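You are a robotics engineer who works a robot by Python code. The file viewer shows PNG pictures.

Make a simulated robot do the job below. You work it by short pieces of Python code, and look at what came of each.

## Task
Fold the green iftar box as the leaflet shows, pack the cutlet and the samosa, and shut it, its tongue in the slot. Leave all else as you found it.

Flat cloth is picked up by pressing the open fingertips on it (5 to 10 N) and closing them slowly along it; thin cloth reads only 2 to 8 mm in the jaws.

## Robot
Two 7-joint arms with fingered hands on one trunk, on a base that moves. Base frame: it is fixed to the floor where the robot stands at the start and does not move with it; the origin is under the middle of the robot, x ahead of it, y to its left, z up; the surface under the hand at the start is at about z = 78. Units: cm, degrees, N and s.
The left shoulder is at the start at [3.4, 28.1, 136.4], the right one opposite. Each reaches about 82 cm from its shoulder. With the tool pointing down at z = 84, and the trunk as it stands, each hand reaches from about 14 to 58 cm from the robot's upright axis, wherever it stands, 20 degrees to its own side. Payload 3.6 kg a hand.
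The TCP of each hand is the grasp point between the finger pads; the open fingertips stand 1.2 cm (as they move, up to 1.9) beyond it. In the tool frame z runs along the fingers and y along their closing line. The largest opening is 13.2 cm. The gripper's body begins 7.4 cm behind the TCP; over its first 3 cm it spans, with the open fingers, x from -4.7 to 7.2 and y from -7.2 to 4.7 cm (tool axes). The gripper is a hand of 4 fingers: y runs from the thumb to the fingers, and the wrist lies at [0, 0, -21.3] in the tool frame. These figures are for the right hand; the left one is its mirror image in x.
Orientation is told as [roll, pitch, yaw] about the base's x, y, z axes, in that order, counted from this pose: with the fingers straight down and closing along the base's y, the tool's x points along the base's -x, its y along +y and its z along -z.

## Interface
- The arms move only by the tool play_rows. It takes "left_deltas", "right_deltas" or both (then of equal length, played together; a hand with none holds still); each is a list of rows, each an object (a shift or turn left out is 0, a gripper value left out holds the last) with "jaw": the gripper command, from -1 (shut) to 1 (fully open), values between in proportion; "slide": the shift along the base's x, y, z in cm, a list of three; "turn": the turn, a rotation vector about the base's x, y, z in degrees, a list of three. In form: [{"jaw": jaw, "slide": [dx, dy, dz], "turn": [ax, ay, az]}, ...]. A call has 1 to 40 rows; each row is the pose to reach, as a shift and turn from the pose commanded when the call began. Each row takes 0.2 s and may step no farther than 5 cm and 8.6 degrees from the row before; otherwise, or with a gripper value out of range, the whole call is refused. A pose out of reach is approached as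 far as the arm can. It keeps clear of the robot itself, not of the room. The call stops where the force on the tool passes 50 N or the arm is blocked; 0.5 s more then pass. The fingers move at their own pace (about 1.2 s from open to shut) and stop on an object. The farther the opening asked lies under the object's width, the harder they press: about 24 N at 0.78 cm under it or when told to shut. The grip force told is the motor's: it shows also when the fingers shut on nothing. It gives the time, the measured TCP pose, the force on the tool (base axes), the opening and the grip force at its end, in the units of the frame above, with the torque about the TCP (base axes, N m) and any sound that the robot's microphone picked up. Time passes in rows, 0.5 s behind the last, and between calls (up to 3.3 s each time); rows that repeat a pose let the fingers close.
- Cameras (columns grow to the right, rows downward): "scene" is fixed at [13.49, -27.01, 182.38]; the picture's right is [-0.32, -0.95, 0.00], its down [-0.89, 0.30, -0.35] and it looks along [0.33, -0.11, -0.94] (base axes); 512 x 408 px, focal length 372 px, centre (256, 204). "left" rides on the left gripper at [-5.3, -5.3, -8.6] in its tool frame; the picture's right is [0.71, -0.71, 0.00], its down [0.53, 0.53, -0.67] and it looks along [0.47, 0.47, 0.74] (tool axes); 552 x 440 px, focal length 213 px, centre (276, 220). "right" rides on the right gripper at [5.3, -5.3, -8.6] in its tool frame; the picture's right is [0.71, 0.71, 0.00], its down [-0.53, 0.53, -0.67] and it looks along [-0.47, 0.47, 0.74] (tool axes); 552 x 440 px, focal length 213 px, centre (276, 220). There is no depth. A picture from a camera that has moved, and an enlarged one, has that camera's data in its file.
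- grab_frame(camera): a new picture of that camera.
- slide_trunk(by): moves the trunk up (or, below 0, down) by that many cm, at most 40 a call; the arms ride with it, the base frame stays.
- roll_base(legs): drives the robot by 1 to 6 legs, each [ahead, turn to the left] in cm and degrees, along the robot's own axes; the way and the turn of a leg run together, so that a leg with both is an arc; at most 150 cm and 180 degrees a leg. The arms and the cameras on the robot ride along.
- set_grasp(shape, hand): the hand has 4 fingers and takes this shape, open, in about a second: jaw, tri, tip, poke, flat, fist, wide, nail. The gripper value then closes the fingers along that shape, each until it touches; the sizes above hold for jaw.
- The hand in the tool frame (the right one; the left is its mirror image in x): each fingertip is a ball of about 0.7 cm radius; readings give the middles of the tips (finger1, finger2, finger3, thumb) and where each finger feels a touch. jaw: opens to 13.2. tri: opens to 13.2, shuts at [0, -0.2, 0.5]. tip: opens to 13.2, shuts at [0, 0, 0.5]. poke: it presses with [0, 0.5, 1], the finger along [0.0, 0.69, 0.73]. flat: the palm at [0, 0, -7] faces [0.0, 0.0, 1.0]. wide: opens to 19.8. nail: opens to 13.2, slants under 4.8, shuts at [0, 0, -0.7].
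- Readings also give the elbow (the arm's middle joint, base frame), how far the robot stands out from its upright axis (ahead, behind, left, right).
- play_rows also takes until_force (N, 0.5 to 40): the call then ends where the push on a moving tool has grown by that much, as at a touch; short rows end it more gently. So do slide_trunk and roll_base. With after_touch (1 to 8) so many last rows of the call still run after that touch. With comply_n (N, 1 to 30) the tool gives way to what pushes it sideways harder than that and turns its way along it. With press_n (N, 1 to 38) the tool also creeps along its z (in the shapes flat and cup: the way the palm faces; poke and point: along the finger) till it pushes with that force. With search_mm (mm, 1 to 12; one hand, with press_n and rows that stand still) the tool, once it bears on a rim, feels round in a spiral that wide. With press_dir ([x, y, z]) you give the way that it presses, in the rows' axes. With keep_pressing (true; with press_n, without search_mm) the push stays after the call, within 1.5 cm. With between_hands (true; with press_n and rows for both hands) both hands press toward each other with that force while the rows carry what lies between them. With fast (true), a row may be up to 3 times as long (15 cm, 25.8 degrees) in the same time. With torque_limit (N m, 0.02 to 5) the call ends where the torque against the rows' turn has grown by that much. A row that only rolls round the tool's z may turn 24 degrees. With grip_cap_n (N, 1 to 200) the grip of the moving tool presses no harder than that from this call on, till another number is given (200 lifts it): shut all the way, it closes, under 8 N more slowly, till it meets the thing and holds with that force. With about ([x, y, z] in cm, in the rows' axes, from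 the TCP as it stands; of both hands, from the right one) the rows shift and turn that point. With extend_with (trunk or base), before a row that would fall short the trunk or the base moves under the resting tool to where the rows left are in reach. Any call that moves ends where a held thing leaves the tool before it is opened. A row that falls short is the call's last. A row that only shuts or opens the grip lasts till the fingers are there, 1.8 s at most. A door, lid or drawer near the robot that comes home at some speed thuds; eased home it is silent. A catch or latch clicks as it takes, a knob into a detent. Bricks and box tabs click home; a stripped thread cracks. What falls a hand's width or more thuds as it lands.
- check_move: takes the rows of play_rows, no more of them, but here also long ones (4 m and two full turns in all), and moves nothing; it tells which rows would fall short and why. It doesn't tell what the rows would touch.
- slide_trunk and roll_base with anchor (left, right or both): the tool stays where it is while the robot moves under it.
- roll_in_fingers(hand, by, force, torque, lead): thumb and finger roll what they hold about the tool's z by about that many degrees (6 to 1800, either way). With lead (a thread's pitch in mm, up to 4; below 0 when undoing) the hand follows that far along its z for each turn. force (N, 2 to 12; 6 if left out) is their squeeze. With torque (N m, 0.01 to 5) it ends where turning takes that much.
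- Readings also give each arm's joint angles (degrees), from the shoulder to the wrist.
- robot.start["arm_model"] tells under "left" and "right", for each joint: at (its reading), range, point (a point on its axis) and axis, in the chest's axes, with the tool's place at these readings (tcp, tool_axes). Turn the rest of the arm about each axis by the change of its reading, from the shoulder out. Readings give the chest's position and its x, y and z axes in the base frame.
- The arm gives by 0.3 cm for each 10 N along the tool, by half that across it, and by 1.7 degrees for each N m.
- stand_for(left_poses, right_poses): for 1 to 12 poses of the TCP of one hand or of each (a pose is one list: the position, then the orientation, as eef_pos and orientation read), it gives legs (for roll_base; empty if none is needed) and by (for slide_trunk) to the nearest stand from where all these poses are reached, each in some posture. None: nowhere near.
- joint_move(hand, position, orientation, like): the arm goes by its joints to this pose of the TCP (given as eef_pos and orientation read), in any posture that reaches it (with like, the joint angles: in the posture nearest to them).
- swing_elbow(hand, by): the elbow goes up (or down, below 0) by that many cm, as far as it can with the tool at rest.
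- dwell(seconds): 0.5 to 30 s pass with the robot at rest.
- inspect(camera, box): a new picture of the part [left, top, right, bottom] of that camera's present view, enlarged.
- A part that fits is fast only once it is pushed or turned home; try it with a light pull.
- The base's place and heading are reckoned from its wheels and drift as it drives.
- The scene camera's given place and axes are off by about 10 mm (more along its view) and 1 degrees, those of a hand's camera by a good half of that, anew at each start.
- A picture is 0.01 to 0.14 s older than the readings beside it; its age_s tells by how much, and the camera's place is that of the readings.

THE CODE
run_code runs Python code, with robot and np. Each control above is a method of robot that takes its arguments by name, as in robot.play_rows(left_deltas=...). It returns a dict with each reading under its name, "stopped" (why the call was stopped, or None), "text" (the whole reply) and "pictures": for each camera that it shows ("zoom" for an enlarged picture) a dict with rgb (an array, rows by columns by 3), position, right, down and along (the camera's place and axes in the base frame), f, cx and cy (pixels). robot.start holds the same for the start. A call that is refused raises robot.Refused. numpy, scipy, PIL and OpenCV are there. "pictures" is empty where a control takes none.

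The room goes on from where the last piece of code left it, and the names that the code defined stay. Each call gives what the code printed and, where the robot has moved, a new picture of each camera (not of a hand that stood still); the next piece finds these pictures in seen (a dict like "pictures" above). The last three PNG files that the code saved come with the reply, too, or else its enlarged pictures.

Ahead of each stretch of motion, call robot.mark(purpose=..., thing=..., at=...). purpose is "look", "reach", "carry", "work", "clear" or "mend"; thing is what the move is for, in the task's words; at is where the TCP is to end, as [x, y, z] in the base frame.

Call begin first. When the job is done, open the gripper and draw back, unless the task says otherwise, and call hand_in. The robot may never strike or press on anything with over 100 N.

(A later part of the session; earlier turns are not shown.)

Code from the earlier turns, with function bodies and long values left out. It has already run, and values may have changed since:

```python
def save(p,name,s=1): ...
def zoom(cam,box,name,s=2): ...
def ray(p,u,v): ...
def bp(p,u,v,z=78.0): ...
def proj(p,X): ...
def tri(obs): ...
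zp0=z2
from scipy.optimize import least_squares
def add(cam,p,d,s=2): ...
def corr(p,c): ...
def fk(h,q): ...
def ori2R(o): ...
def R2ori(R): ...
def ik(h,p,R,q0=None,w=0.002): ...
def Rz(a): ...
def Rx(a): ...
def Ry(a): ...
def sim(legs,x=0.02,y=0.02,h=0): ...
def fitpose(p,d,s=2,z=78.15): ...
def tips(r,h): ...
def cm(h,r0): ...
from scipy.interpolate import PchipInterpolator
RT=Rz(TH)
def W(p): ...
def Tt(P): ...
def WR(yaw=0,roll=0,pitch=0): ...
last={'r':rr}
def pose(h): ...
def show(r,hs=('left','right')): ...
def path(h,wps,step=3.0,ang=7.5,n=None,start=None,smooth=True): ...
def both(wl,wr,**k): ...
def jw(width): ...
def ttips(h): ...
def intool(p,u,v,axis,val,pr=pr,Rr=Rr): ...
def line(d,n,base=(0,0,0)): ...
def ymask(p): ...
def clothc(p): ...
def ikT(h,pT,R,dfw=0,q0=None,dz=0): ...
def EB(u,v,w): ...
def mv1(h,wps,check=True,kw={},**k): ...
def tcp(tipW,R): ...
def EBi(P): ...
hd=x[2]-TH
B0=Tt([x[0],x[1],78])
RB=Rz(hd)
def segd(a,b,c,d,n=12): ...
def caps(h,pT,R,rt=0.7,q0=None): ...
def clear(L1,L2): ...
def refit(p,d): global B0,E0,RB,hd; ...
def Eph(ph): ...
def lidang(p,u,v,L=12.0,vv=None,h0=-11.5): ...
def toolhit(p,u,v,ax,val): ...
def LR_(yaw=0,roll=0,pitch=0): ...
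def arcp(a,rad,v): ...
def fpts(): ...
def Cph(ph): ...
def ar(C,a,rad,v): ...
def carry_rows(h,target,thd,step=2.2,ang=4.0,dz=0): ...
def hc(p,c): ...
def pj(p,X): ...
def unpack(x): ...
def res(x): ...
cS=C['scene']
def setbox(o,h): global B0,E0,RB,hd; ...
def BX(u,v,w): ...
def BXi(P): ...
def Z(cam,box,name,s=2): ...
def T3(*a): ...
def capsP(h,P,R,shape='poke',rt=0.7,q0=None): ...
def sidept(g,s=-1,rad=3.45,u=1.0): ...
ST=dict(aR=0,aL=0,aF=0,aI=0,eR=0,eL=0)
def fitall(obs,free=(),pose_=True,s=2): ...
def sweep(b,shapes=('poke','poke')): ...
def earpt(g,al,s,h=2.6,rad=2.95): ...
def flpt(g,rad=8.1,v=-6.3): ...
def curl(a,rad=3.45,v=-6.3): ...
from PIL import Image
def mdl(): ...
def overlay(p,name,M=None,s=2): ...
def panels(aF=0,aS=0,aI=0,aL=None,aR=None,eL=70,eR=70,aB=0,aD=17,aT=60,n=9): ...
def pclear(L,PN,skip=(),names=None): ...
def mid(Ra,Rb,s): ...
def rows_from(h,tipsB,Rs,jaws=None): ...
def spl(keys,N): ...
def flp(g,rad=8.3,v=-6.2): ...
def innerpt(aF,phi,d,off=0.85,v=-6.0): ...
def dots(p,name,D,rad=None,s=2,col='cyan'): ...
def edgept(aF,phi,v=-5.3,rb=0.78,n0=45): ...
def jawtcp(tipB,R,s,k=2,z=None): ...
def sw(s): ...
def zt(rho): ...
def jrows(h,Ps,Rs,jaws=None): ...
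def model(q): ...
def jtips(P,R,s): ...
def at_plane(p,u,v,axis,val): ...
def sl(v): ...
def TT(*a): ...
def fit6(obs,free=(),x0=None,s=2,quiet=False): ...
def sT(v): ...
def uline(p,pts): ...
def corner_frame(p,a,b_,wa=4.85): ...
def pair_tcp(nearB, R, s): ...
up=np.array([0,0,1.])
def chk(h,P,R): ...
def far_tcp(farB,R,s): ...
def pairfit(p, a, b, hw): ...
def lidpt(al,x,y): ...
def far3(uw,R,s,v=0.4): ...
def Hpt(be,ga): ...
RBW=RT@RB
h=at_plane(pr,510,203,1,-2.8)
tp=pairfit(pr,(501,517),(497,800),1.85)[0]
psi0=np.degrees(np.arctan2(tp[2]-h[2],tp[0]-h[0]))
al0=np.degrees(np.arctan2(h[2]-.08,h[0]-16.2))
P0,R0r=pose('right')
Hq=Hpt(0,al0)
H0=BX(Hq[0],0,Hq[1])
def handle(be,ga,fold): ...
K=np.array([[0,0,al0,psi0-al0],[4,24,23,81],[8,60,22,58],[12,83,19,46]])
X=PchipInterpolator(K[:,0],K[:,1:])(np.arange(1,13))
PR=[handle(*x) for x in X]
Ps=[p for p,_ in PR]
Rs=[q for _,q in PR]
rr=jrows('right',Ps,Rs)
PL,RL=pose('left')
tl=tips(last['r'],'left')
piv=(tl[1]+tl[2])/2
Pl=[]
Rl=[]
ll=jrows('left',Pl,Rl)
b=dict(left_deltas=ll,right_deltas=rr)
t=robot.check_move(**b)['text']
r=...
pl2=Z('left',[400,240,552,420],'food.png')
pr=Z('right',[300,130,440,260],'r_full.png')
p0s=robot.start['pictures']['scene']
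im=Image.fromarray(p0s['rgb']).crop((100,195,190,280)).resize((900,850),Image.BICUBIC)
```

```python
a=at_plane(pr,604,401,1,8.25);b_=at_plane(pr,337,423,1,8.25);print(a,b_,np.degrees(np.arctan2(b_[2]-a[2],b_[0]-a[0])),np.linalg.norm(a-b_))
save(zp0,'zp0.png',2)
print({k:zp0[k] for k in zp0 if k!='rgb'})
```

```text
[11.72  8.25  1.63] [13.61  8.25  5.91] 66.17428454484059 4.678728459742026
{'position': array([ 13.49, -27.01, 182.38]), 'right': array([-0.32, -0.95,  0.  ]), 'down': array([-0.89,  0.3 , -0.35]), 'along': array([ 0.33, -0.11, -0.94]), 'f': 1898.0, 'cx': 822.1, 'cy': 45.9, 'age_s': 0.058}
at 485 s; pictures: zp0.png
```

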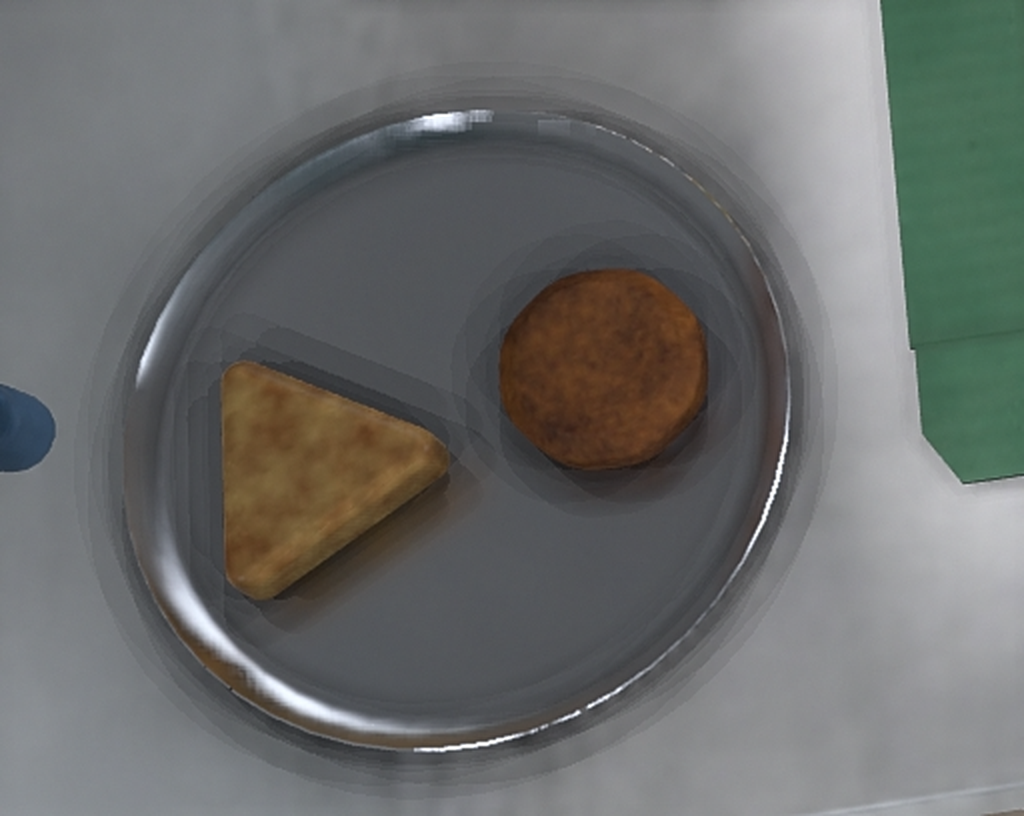

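```python
pl=Z('left',[110,150,370,357],'l_full.png')
overlay(pl,'l_full.png',{k:v for k,v in mdl().items() if k in('backR','sideR_back','sideR_front','otopR','footR','footL','otopL','tsR_b','tsR_f','sideL_back','backL')})
pr=Z('right',[330,130,552,330],'r_full.png')
overlay(pr,'r_full.png',{k:v for k,v in mdl().items() if k in('backR','sideR_back','sideL_front','otopL','footL','notchL','tsL_b','tsL_f','sideL_back','backL','slotL_bo','slotL_bi')})
```

```text
at 485 s; pictures: l_full.png, r_full.png
```

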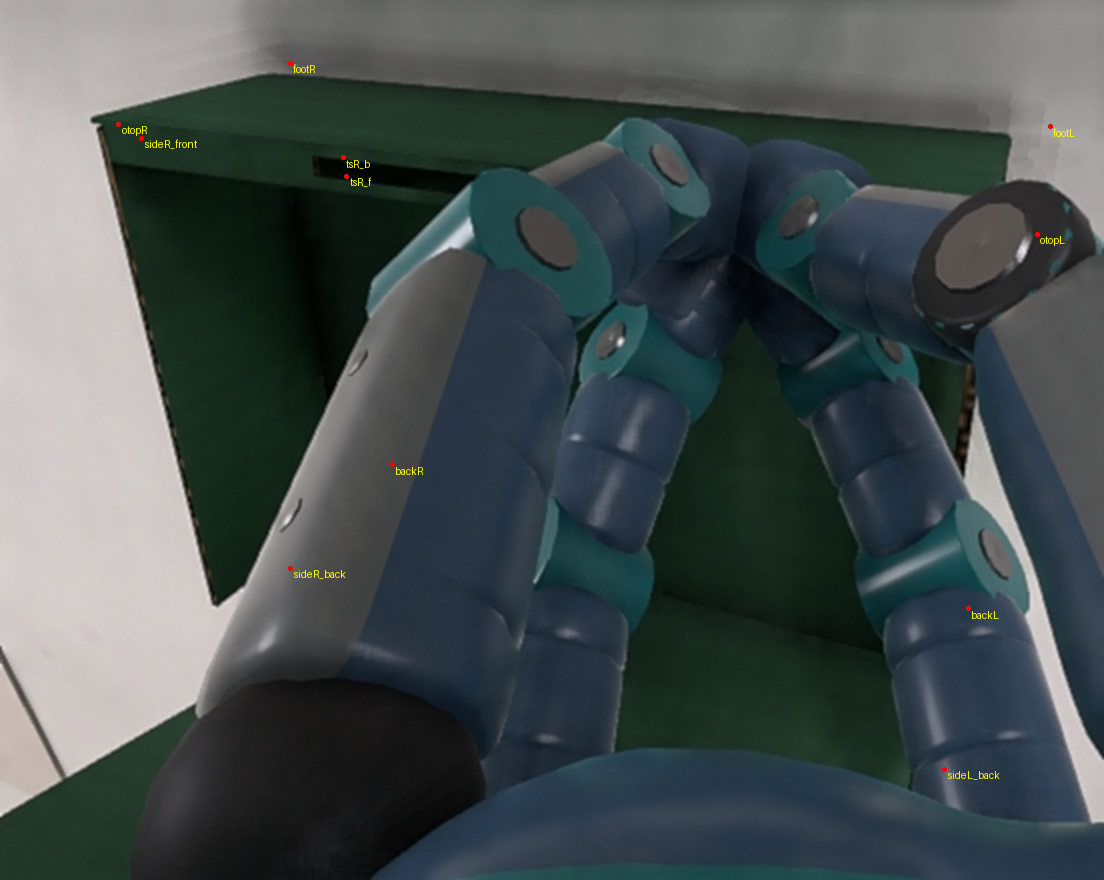

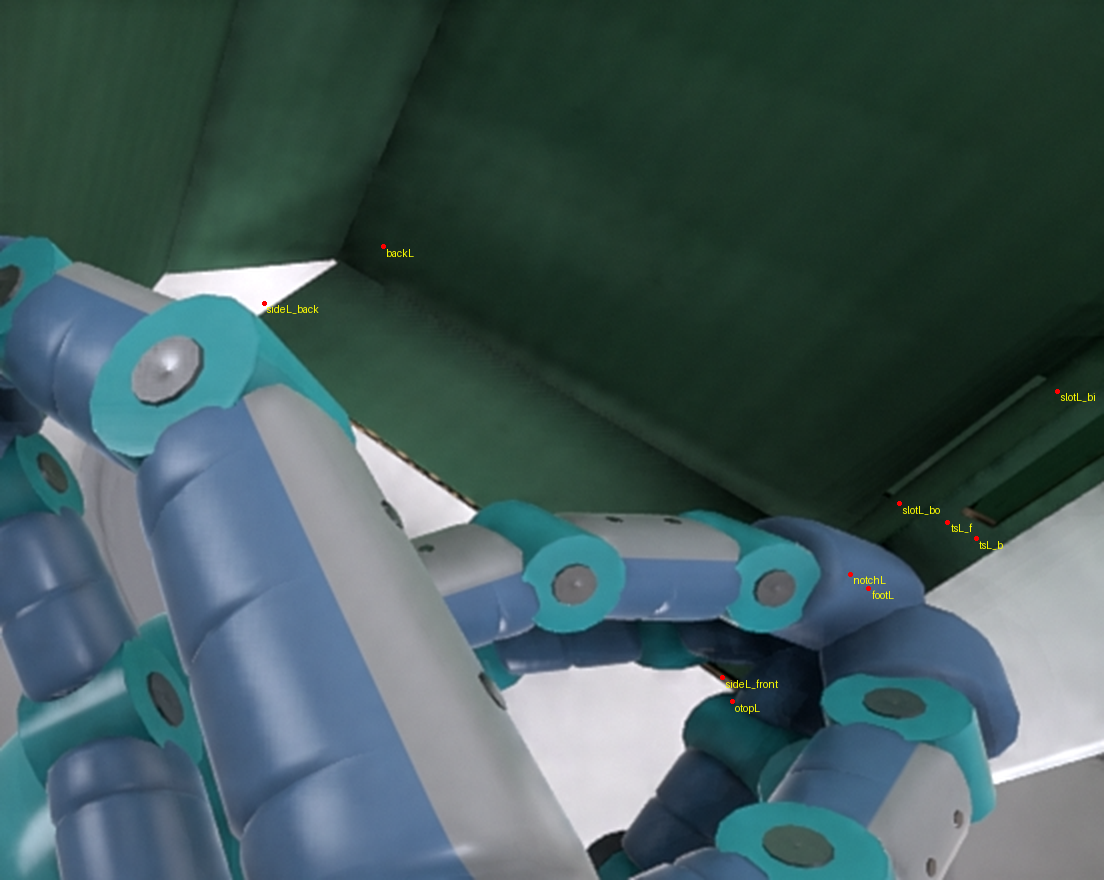

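```python
r=robot.dwell(seconds=2);show(r);print(r['text'])
for h in('left','right'):
    print(h,RBW.T@np.array(r[h+'_mean force']) if h+'_mean force' in r else None, RBW.T@np.array(r[h+'_moment']))
```

```text
t 487.4 stopped: None
  left T [3.92 5.03 6.03] ori [6.5, -23.3, -145.2] F [-1.19  0.39 11.6 ] w 0.02 g 23.8 q [ 44.  29. -56.  99.  72. -82.  21.]
  right T [12.08  1.09 16.94] ori [-49.0, -41.0, 62.1] F [ 0.06 -0.9  -0.4 ] w 0.81 g 12.4 q [ 61.  19. -83. 114.  -0. -94. -38.]
  > left_mean force: [-1.78, 1.49, 11.31]
  > right_mean force: [0.58, -1.13, -0.6]
  > right_touch: [-, [-0.02, 0.16, 0.52], [-0.64, 0.34, 0.5], [0.35, -0.77, 0.36]]
clock: 487.4
left_eef_pos: [41.36, -23.93, 84.03]
left_orientation: [6.5, -23.3, -145.2]
left_wrist_force: [-1.1, 0.6, 11.6]
left_mean force: [-1.78, 1.49, 11.31]
left_moment: [0.01, -0.02, -0.02]
left_width: 0.02
left_gripper_force: 23.8
left_shape: jaw
left_fingertips: [[-0.63, -0.02, 0.44], [0.02, 0.38, 0.61], [0.56, -0.05, 0.47], [0.0, -0.45, 0.57]]
left_joint angles: [43.6, 29.3, -55.7, 99.2, 71.5, -81.8, 20.7]
left_elbow: [37.26, 9.96, 102.05]
right_eef_pos: [48.68, -29.27, 94.94]
right_orientation: [-49.0, -41.0, 62.1]
right_wrist_force: [-0.1, -0.9, -0.4]
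right_mean force: [0.58, -1.13, -0.6]
right_moment: [0.01, -0.02, 0.01]
right_width: 0.81
right_gripper_force: 12.4
right_shape: jaw
right_fingertips: [[0.62, -0.01, 0.55], [0.01, 0.45, 0.53], [-0.96, 0.05, 0.37], [0.0, -1.05, 0.34]]
right_touch: [-, [-0.02, 0.16, 0.52], [-0.64, 0.34, 0.5], [0.35, -0.77, 0.36]]
right_joint angles: [61.4, 19.0, -83.2, 114.0, -0.5, -93.9, -38.5]
right_elbow: [31.02, -58.68, 107.53]
trunk travel left (down, up): [-48.9, 18.7]
robot x, y, heading: [4.81, -23.74, -9.7]
stands out: [45.7, 25.4, 45.3, 36.7]
chest position: [5.37, -23.51, 121.1]
chest axes: [[0.9856, -0.1686, -0.0123], [0.1686, 0.9857, 0.0001], [0.0121, -0.0022, 0.9999]]
left [-1.92  1.31 11.31] [ 0.01 -0.02 -0.02]
right [ 0.69 -1.07 -0.6 ] [ 0.01 -0.02  0.01]
at 487 s; pictures: scene
```

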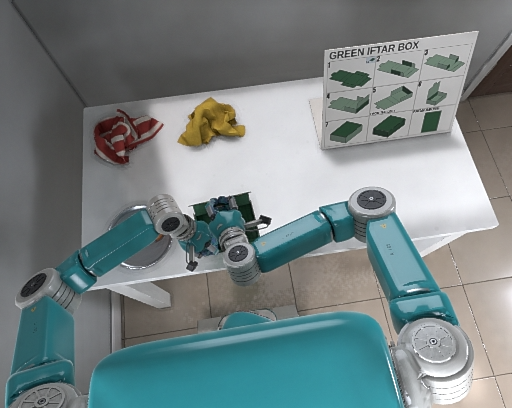

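```python
K=np.array([[0,83,19,46],[2,66,38,44],[5,48,32,52],[9,29,25,61]])
X=PchipInterpolator(K[:,0],K[:,1:])(np.arange(1,10))
off=RBW@np.array([0.15,-0.35,0])
PR=[handle(*x) for x in X];Ps=[p+off*min(1,(i+1)/4) for i,(p,_) in enumerate(PR)];Rs=[q for _,q in PR]
rr=jrows('right',Ps,Rs)
ll=[{'slide':[0,0,min(0.2,0.07*(i+1))]} for i in range(9)]
b=dict(left_deltas=ll,right_deltas=rr)
t=robot.check_move(**b)['text'];print(t[:200]);print(sweep(b,('jaw','jaw')),[BXi(p).round(1).tolist() for p in Ps])
if 'short' not in t:
    robot.mark(purpose='work',thing='lid of the green iftar box, eased back to stand open',at=[float(x) for x in Ps[-1]])
    r=robot.play_rows(**b);show(r)
    if not r['stopped']:
        robot.mark(purpose='clear',thing='tongue of the green iftar box',at=[float(x) for x in Ps[-1]])
        r=robot.play_rows(right_deltas=[{'jaw':jw(sw(5.7))}]*2);show(r);print(r['right_fingertips'])
    pr=Z('right',[150,0,552,320],'r_full.png')
```

```text
every row is in reach
left fingertips at the last pose, as now bent (base frame): [[40.7, -24.4, 83.5], [41.4, -24.4, 83.3], [41.6, -23.8, 83.1], [40.9, -23.8, 83.3]]
right fingertips at the last pose
(np.float64(1.36), 'wrist', 'f11') [[7.7, 0.2, 16.6], [8.8, 0.1, 16.5], [11.0, 0.0, 16.8], [13.2, -0.1, 16.7], [15.2, -0.1, 16.4], [17.0, -0.1, 15.9], [18.7, -0.1, 15.2], [20.1, -0.1, 14.4], [21.4, -0.1, 13.6]]
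t 489.7 stopped: None
  left T [3.91 4.93 6.16] ori [6.4, -23.3, -145.1] F [ 0.13 -0.18  6.6 ] w 0.02 g 23.7 q [ 44.  29. -56.  99.  72. -82.  21.]
  right T [25.65  1.71 13.55] ori [-16.1, -23.1, 44.1] F [0.43 0.99 0.6 ] w 0.71 g 8.6 q [ 71.  13. -66.  68.  47. -71. -71.]
  > right_touch: [-, [0.05, 0.18, 0.51], [-0.55, 0.28, 0.52], [0.27, -0.69, 0.43]]
  > left joints allow a turn about the tool's z of: [190.0, -170.0]
  > right joints allow a turn about the tool's z of: [200.0, -110.0]
t 491.2 stopped: None
  left T [3.91 4.94 6.16] ori [6.4, -23.3, -145.1] F [1.03 0.49 6.6 ] w 0.02 g 24.2 q [ 44.  29. -56.  99.  72. -82.  21.]
  right T [25.64  1.67 13.54] ori [-16.2, -23.1, 44.1] F [ 0.74 -0.17  0.4 ] w 6.66 g 0.0 q [ 71.  13. -66.  69.  47. -71. -71.]
  > left_mean force: [0.63, 0.13, 6.97]
  > right_mean force: [0.03, 0.02, -0.17]
  > right joints allow a turn about the tool's z of: [200.0, -110.0]
[[4.05, -0.01, 0.51], [0.0, 4.01, 0.45], [-3.98, 0.05, 0.54], [-0.02, -4.08, 0.55]]
at 491 s; pictures: scene, right, r_full.png
```

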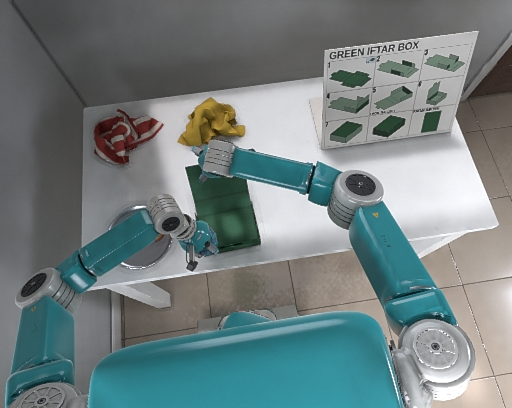

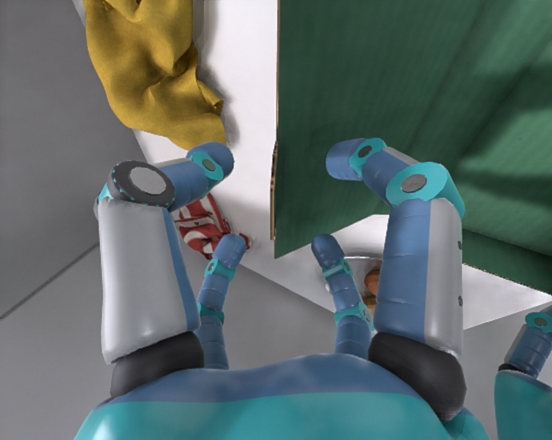

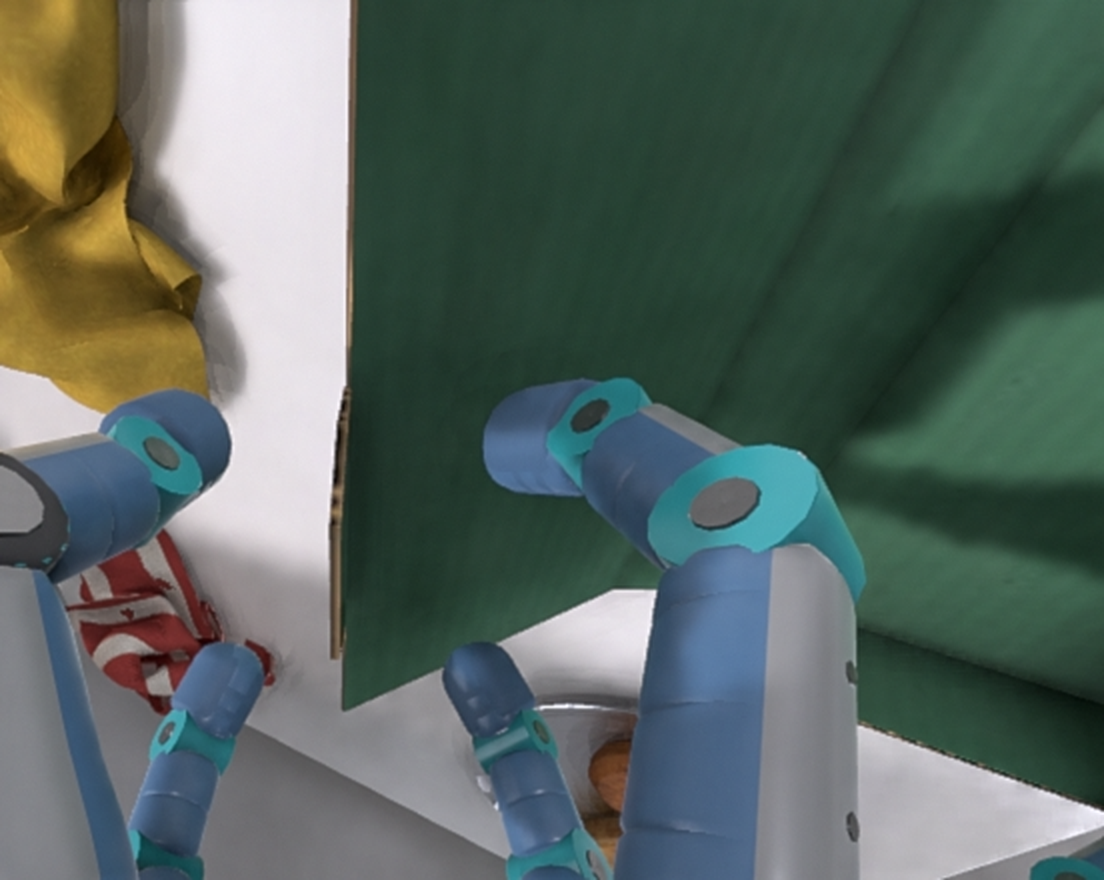

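```python
zp=corr(zp0,cS)
def sT_(x,y,w,p=None): return Tt(bp(p or zp,x/2,y/2,78+w)).round(2)
print('cutlet c',sT_(604,369,1.2),'ext',sT_(500,372,1.2),sT_(708,362,1.2),sT_(604,268,1.2),sT_(604,470,1.2))
for w in (1.3,2.3): print('samosa',w,[sT_(*q,w).tolist() for q in ((234,364),(449,458),(250,598))])
for w in (1,2):
    pts=np.array([sT_(*q,w) for q in ((123,450),(460,110),(790,400),(440,750),(230,690),(700,185),(250,200),(700,620))])
    A=np.c_[2*pts[:,:2],np.ones(len(pts))];s=np.linalg.lstsq(A,(pts[:,:2]**2).sum(1),rcond=None)[0];print('plate',w,s[:2],np.sqrt(s[2]+s[0]**2+s[1]**2))
print('left cam cutlet near-bottom edge',sT_(840,318,0.4,pl2),'far top edge',sT_(950,648,1.8,pl2),sT_(950,648,2.3,pl2))
pr2=Z('right',[320,235,400,320],'r_b.png')
pl=Z('left',[110,150,370,357],'l_full.png')
ps=Z('scene',[165,150,300,265],'s_a.png')
```

```text
cutlet c [12.87 21.33  1.2 ] ext [13.24 24.22  1.2 ] [12.61 18.43  1.2 ] [15.86 21.15  1.2 ] [ 9.94 21.5   1.2 ]
samosa 1.3 [[14.62, 31.55, 1.3], [10.93, 25.72, 1.3], [7.8, 31.29, 1.3]]
samosa 2.3 [[14.26, 31.22, 2.3], [10.61, 25.44, 2.3], [7.51, 30.96, 2.3]]
plate 1 [12.11 25.53] 9.302928741499258
plate 2 [11.78 25.26] 9.210718517482295
left cam cutlet near-bottom edge [11.08 20.4   0.4 ] far top edge [15.83 23.54  1.8 ] [15.22 22.99  2.3 ]
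at 491 s; pictures: r_b.png, l_full.png, s_a.png
```

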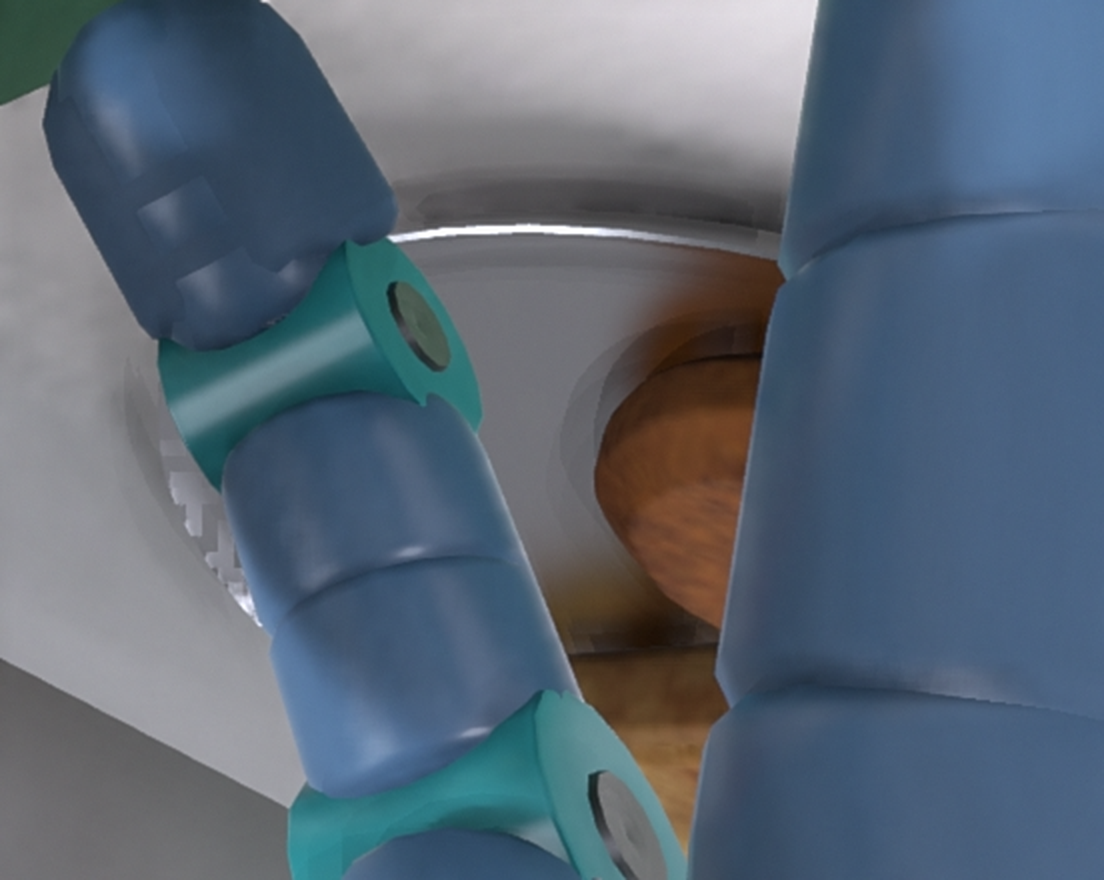

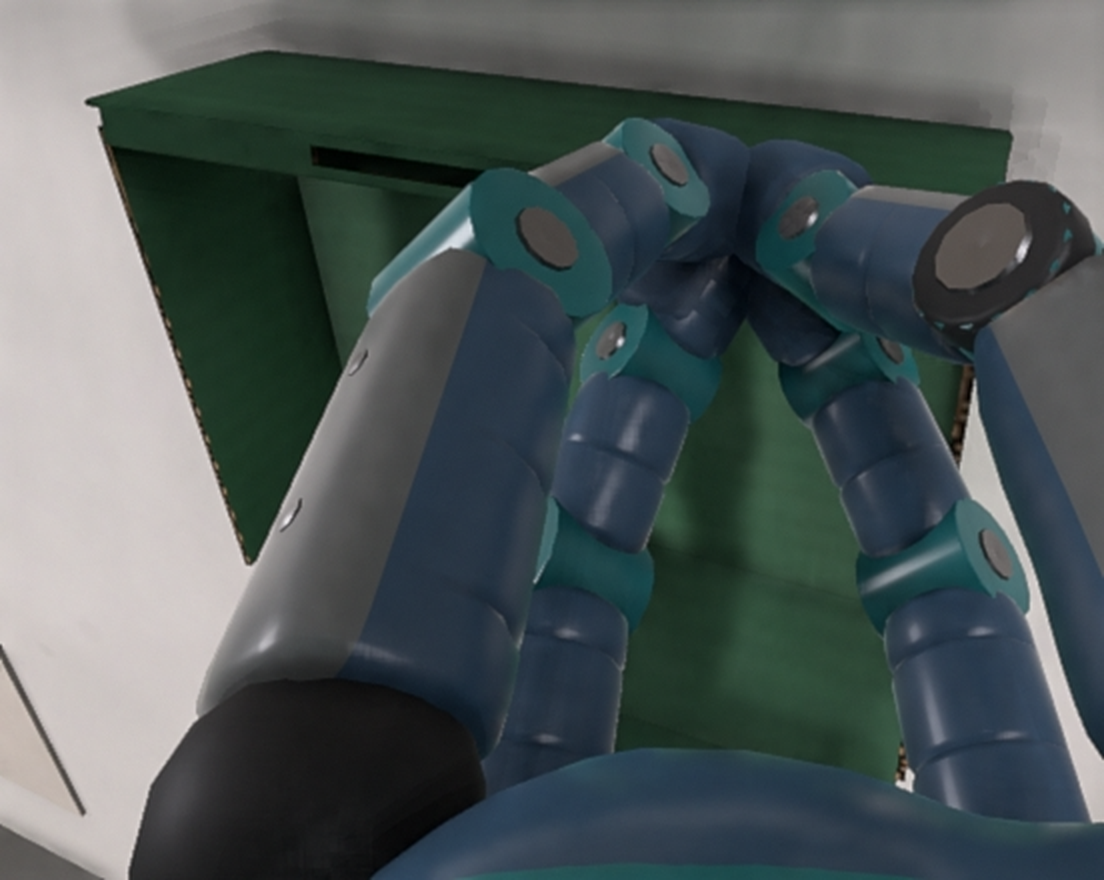

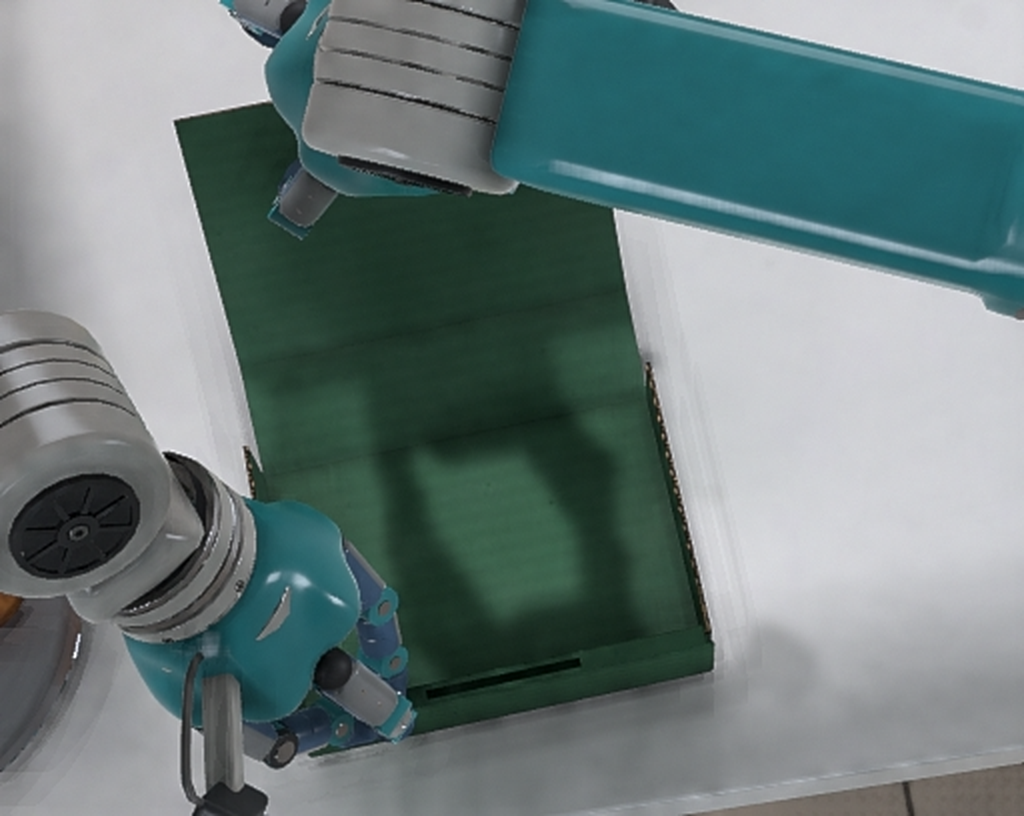

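```python
fitall([(pl,{'sideR_back':(249,565),'sideR_front':(100,128),'otopR':(86,103),'footL':(1011,130),'footR':(266,50)})],free=('aR','aF'))
BLf=(B0.copy(),hd)
Rc=WR(-135+12,0,0);Pc=W([13.0,21.3,7.0])
PL,RL=pose('left')
keys=[(0,PL,RL),(1,PL+up*1.6,RL),(3,W([5.6,9.0,9.6]),mid(RL,Rc,0.3)),(6,W([10.8,18,9.2]),mid(RL,Rc,0.8)),(8,Pc,Rc)]
Ps,Rs=spl(keys,8)
ll=jrows('left',Ps,Rs,[None]+[jw(7.0)]*7)
t=robot.check_move(left_deltas=ll)['text'];print(t[:200]);print(sweep(dict(left_deltas=ll),('jaw','jaw')))
print([round(np.linalg.norm(Ps[i]-Ps[i-1]),1) for i in range(1,8)])
if 'short' not in t:
    robot.mark(purpose='reach',thing='cutlet',at=[float(x) for x in W([13.0,21.3,1.8])])
    r=robot.play_rows(left_deltas=ll);show(r)
    pl=Z('left',[130,80,470,350],'l_full.png')
    ps=Z('scene',[165,150,300,265],'s_a.png')
```

```text
origin [ 4.49 -0.36] heading 4.0 {'aR': np.float64(86.2), 'aF': np.float64(86.6)} maxerr 0.29
every row is in reach
left fingertips at the last pose, as now bent (base frame): [[52.8, -9.9, 84.1], [53.5, -9.7, 84.0], [53.6, -9.0, 84.1], [52.9, -9.2, 84.1]]
(np.float64(7.42), 'wrist', 'wrist')
[np.float64(2.0), np.float64(2.9), np.float64(3.3), np.float64(3.9), np.float64(3.2), np.float64(2.4), np.float64(2.2)]
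t 493.4 stopped: None
  left T [12.84 21.51  6.43] ori [-0.1, 0.1, -133.5] F [-0.47 -0.19  0.4 ] w 6.97 g 0.0 q [ 49.  43. -56.  96.  63. -89.  22.]
  right T [25.66  1.69 13.57] ori [-16.2, -23.1, 44.1] F [ 0.21 -0.06  0.5 ] w 6.67 g 0.1 q [ 71.  13. -66.  69.  47. -71. -71.]
  > left joints allow a turn about the tool's z of: [200.0, -170.0]
at 493 s; pictures: scene, left, l_full.png, s_a.png
```

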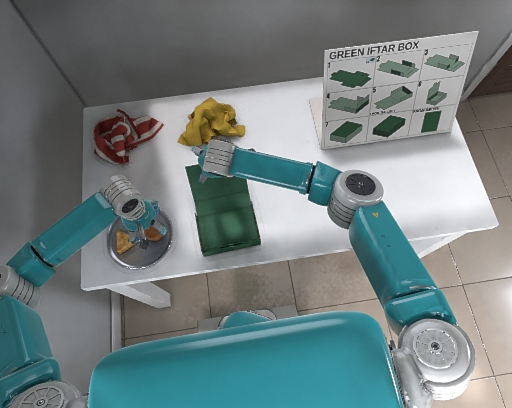

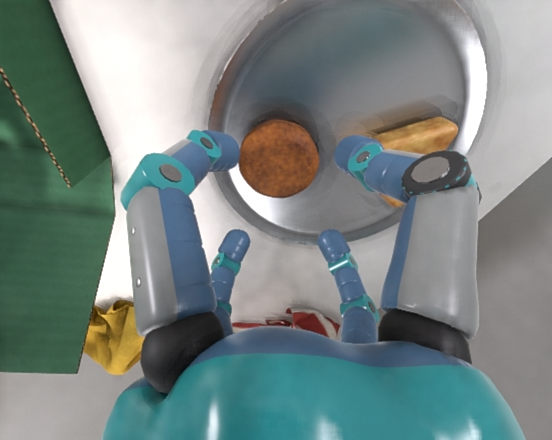

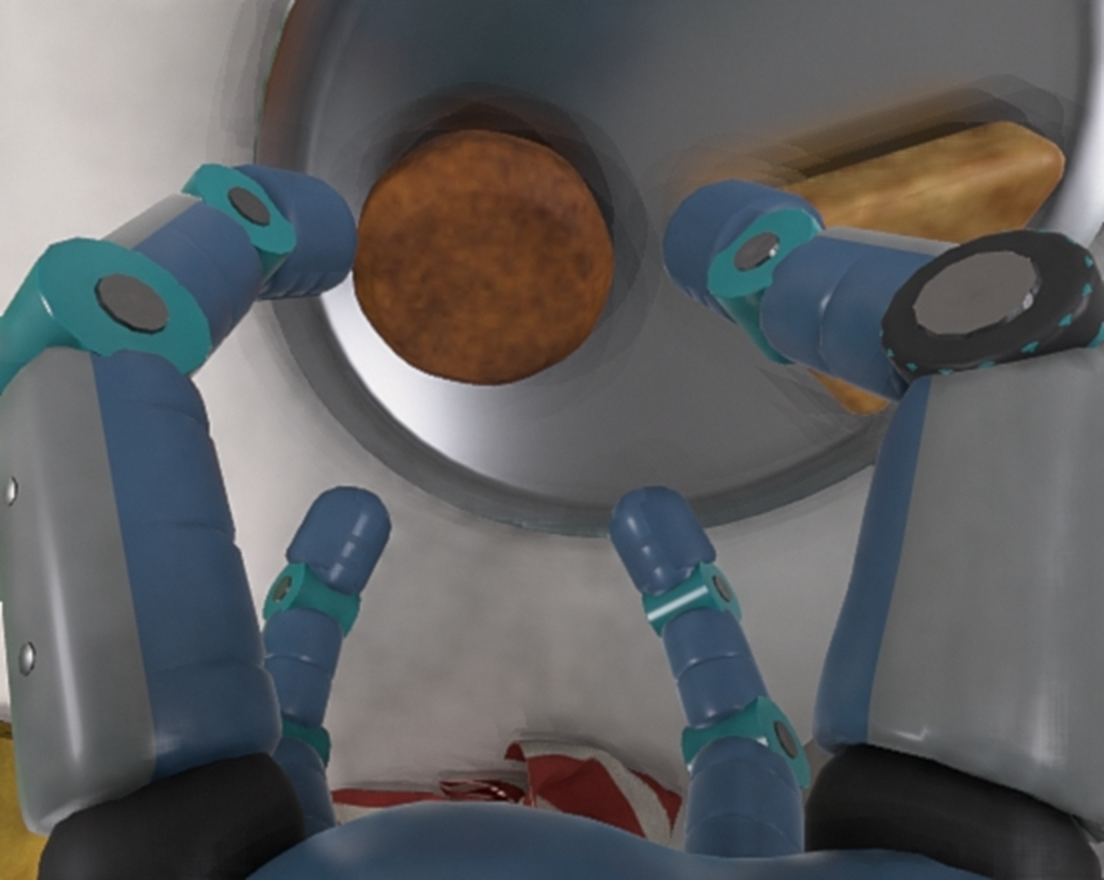

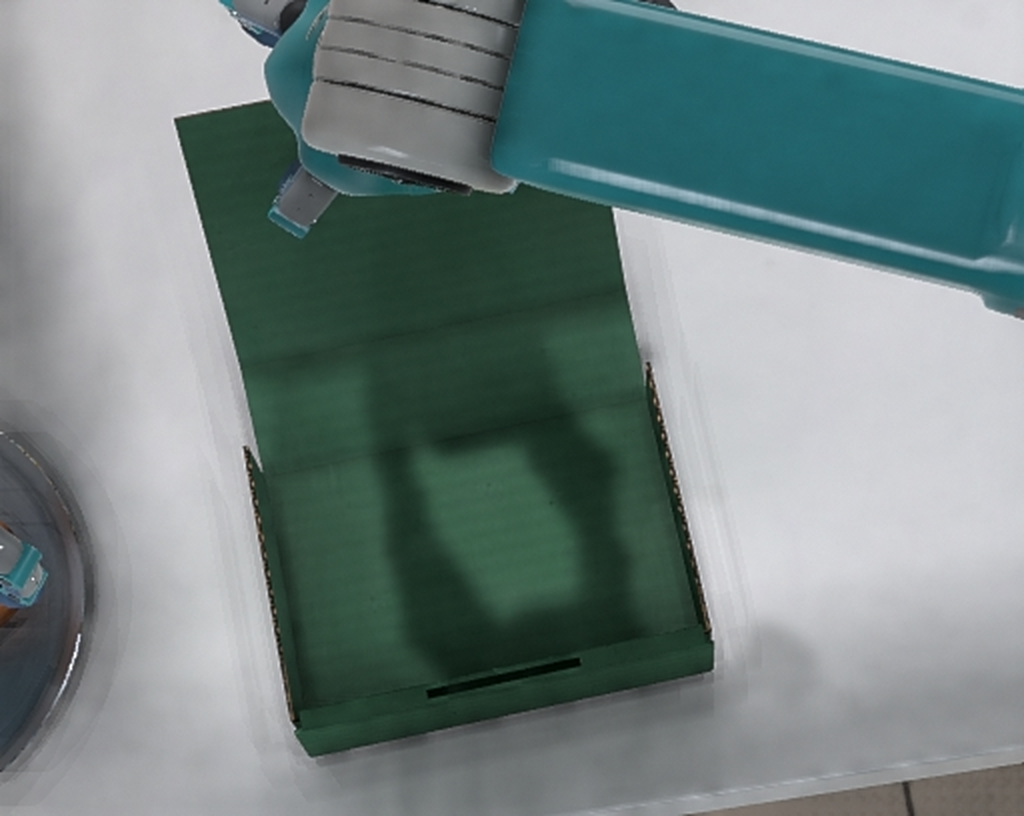

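```python
print('L/R',sT_(355,262,1.2,pl),sT_(613,262,1.2,pl),'near bottom',sT_(478,130,0.5,pl),'far top',sT_(484,385,1.7,pl))
# triangulate samosa corner + cutlet centre
print('cutlet',TT((zp,604,369),(pl,484,258)))
print('samosa near-left corner top',TT((zp,243,582),(pl,1052,160)),'far-left',TT((zp,236,368),(pl,868,410)))
pf=Z('left',[0,0,552,440],'l_b.png')
# plate rim: fit circle radius/centre/height in both views
def rimfit(obs):
    def f(x):
        o=[]
        for p,pts in obs:
            for a,b_ in pts:
                q=Tt(bp(p,a/2,b_/2,78+x[3]));o.append(np.hypot(q[0]-x[0],q[1]-x[1])-x[2])
        return o
    o=least_squares(f,[12,25.4,9.2,1.2]);return o.x.round(2),np.abs(o.fun).max().round(2)
print(rimfit([(zp,[(123,450),(460,110),(790,400),(440,750),(230,690),(700,185),(250,200),(700,620)]),(pl,[(256,150),(290,10),(340,440),(450,510),(560,534),(780,512),(870,470)])]))
```

```text
L/R [13.06 18.29  1.2 ] [11.94 24.03  1.2 ] near bottom [ 9.96 20.5   0.5 ] far top [15.52 21.78  1.7 ]
cutlet (array([13.13, 21.44,  0.02]), array([0.2, 0.2]))
samosa near-left corner top (array([ 7.84, 31.03,  2.55]), array([0.07, 0.07])) far-left (array([14.03, 31.16,  2.41]), array([0.07, 0.07]))
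(array([11.96, 25.38,  9.27,  1.4 ]), np.float64(0.26))
at 493 s; pictures: l_b.png
```

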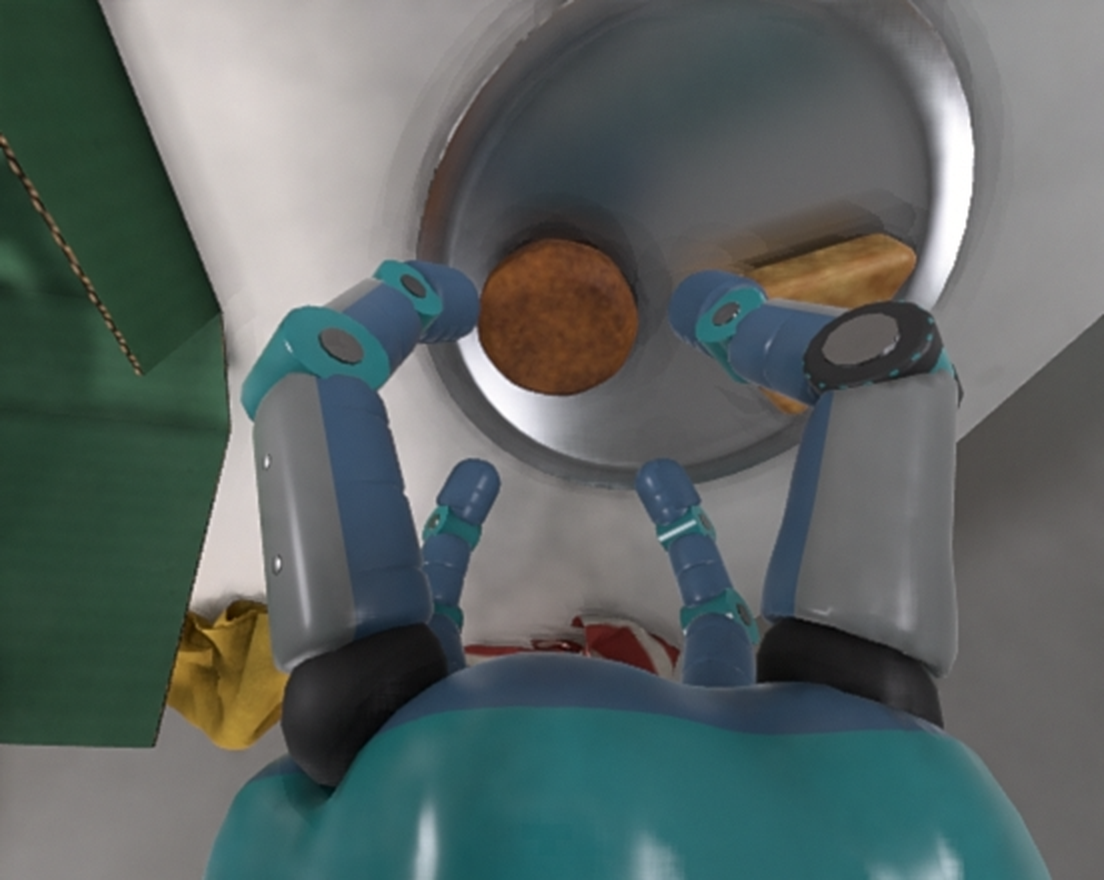

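```python
def sdf_c(Q_,x):
    cu,cv,R_,H_,e=x;d=np.c_[np.hypot(Q_[:,0]-cu,Q_[:,1]-cv)-(R_-e),np.abs(Q_[:,2]-(0.2+H_/2))-(H_/2-e)]
    return np.minimum(d.max(1),0)+np.linalg.norm(np.maximum(d,0),axis=1)-e
obs=[(zp,[(500,372),(708,362),(604,268),(604,470),(530,297),(680,295),(680,440),(535,443)]),
     (pl,[(355,262),(613,262),(478,130),(484,385),(390,168),(578,168),(580,345),(392,350)]),
     (pl2,[(840,318),(700,342),(630,408),(1000,345),(1090,408),(950,648),(800,625),(720,588),(1090,620)]),
     (pr2,[(720,358),(650,375),(596,470),(640,560),(715,625)])]
rays=[]
for p,pts in obs:
    for a,b_ in pts:
        o,d=ray(p,a/2,b_/2);s=(np.array(W([12.8,21.2,1.2]))-o)@d
        rays.append(np.array([Tt(o+d*t) for t in np.linspace(s-4,s+4,161)]))
o=least_squares(lambda x:[sdf_c(q,x).min() for q in rays],[12.8,21.2,2.9,2.0,0.6],diff_step=1e-2)
print(o.x.round(2),o.fun.round(2))
```

```text
[12.79 21.15  3.03  3.    1.99] [-0.03 -0.12 -0.08  0.04  0.07 -0.16  0.13 -0.13 -0.14 -0.05  0.28 -0.28  0.17  0.2  -0.13 -0.23 -0.12 -0.01  0.08 -0.1  -0.3  -0.01  0.12  0.2
 -0.07 -0.02  0.19  0.26  0.16  0.08]
at 493 s; pictures: none, as the robot has not moved
```

```python
PL,RL=pose('left');Pg=W([12.78,21.17,1.72])
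Ps=[PL+(Pg-PL)*s for s in (0.35,0.68,0.9,1.0)]
robot.mark(purpose='reach',thing='cutlet',at=[float(x) for x in Pg])
r=robot.play_rows(left_deltas=jrows('left',Ps,[RL]*4));show(r,['left'])
if not r['stopped'] and abs(r['left_wrist_force'][2])<3:
    r=robot.play_rows(left_deltas=[{'jaw':jw(4.2)}]*3,grip_cap_n=8);show(r,['left']);print(r['left_fingertips'])
pl=Z('left',[130,80,470,350],'l_full.png')
```

```text
t 494.7 stopped: None
  left T [12.72 20.92  1.91] ori [-0.3, -0.1, -133.5] F [-0.59 -1.23 -0.2 ] w 6.97 g 0.1 q [ 46.  40. -59.  90.  59. -84.  20.]
  > left joints allow a turn about the tool's z of: [200.0, -200.0]
t 495.8 stopped: None
  left T [12.73 20.95  1.9 ] ori [-0.3, -0.1, -133.5] F [ 0.55 -0.21  0.1 ] w 5.37 g 7.7 q [ 46.  40. -59.  90.  59. -84.  20.]
  > left_mean force: [-0.34, 0.05, -0.05]
  > left_touch: [[-2.91, -0.13, 0.5], [-0.1, 2.86, 0.46], [2.88, 0.08, 0.45], [0.13, -2.82, 0.49]]
  > right_mean force: [0.13, -0.13, -0.03]
  > left joints allow a turn about the tool's z of: [200.0, -200.0]
[[-3.31, 0.0, 0.5], [-0.01, 3.38, 0.43], [3.3, 0.04, 0.49], [0.02, -3.3, 0.55]]
at 496 s; pictures: scene, left, l_full.png
```

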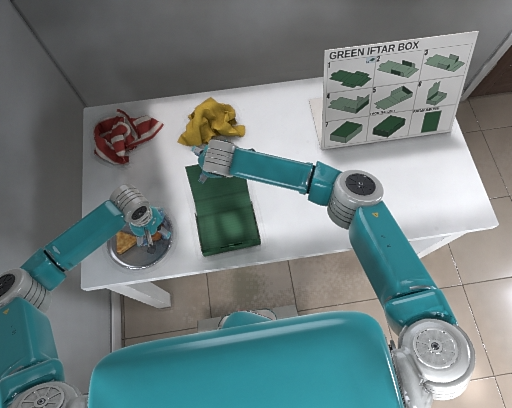

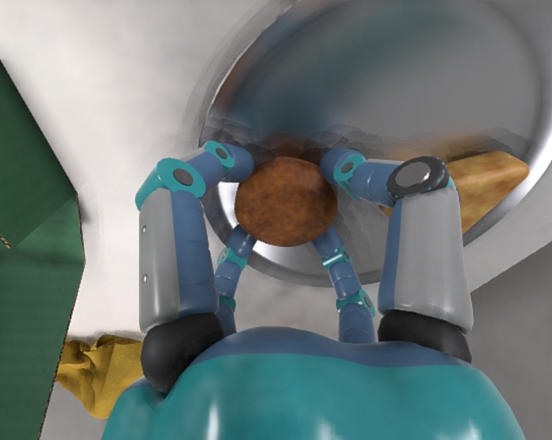

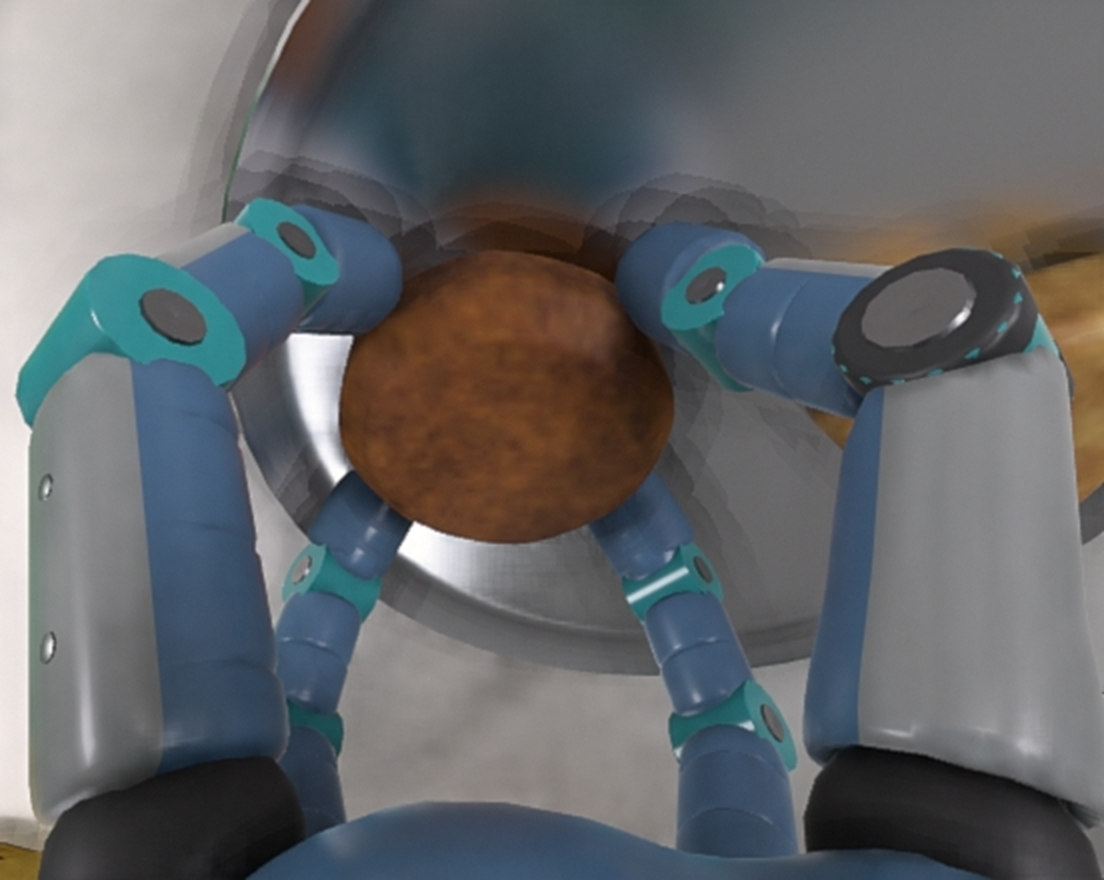

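```python
ST.update(aR=90,aL=90,aF=90)
fitall([(ps,{'sideL_back':(245,447),'sideR_back':(648,363),'otopR':(713,641),'otopL':(294,731),'footL':(312,757),'footR':(712,672),'backR':(637,397),'backL':(262,472)})],free=('aR','aL'))
setbox(np.array([(B0[0]+BLf[0][0])/2,(B0[1]+BLf[0][1])/2,0]),(hd+BLf[1])/2);RBW=RT@RB;print(B0,hd)
PL,RL=pose('left');Rp_=LR_(-135,0,0)
keys=[(0,PL,RL),(2,PL+up*3.6+RT@[-0.1,-0.6,0],RL),(4,W([12,15.5,7.6]),mid(RL,Rp_,0.25)),(7,BX(6.4,5,7.6),mid(RL,Rp_,0.8)),(9,BX(6.2,-1.0,6.9),Rp_),(11,BX(6.2,-2.9,4.4),Rp_),(13,BX(6.2,-2.9,2.5),Rp_)]
Ps,Rs=spl(keys,13)
ll=jrows('left',Ps,Rs)
t=robot.check_move(left_deltas=ll)['text'];print(t[:200]);print(sweep(dict(left_deltas=ll),('jaw','jaw')))
print([BXi(p).round(1).tolist() for p in Ps])
PN=panels(aF=90,aS=90,aI=90,aL=90,aR=90,eL=90,eR=90,aB=28,aD=24,aT=55)
print([pclear(capsP('left',P,R,'jaw',rt=3.4)[0],PN)[0] for P,R in list(zip(Ps,Rs))[3:]])
print(pclear(capsP('left',BX(6.2,-2.9,1.85),Rp_,'jaw',rt=4.3)[0],PN))
print(min(clear(capsP('left',P,R,'jaw',rt=3.4)[0],capsP('right',*pose('right'),'jaw',rt=4.0)[0]) for P,R in zip(Ps,Rs)))
```

```text
origin [ 4.4  -0.01] heading 3.62 {'aR': np.float64(89.7), 'aL': np.float64(91.4)} maxerr 0.48
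[ 4.45 -0.18  0.  ] 3.8113462583931277
left hand would fall short: row 8, 9, 10, 11, 12, 13 (row 8: the arm would meet the other arm; short by 0.5 cm and 0.0 degrees; another posture of the arm reaches the last pose; with extend_with the r
(np.float64(-2.43), 'wrist', 'fore')
[[9.6, 20.4, 3.9], [9.5, 19.9, 5.5], [9.2, 18.1, 6.9], [8.6, 15.1, 7.6], [7.8, 12.0, 7.6], [7.0, 8.4, 7.6], [6.4, 5.0, 7.6], [6.2, 1.6, 7.4], [6.2, -1.0, 6.9], [6.2, -2.3, 5.8], [6.2, -2.9, 4.4], [6.2, -2.9, 3.4], [6.2, -2.9, 2.5]]
[(np.float64(4.12), 'f20', 'sideL'), (np.float64(2.04), 'f20', 'sideL'), (np.float64(2.51), 'f10', 'sideL'), (np.float64(1.92), 'f00', 'sideL'), (np.float64(3.25), 'f30', 'inner'), (np.float64(3.01), 'f20', 'inner'), (np.float64(2.57), 'f20', 'inner'), (np.float64(1.61), 'f10', 'sideR'), (np.float64(1.38), 'f11', 'sideR'), (np.float64(1.28), 'f21', 'sideR')]
[(np.float64(0.82), 'f10', 'sideR'), (np.float64(0.82), 'f11', 'sideR')]
(np.float64(-2.43), 'wrist', 'fore')
at 496 s; pictures: scene
```

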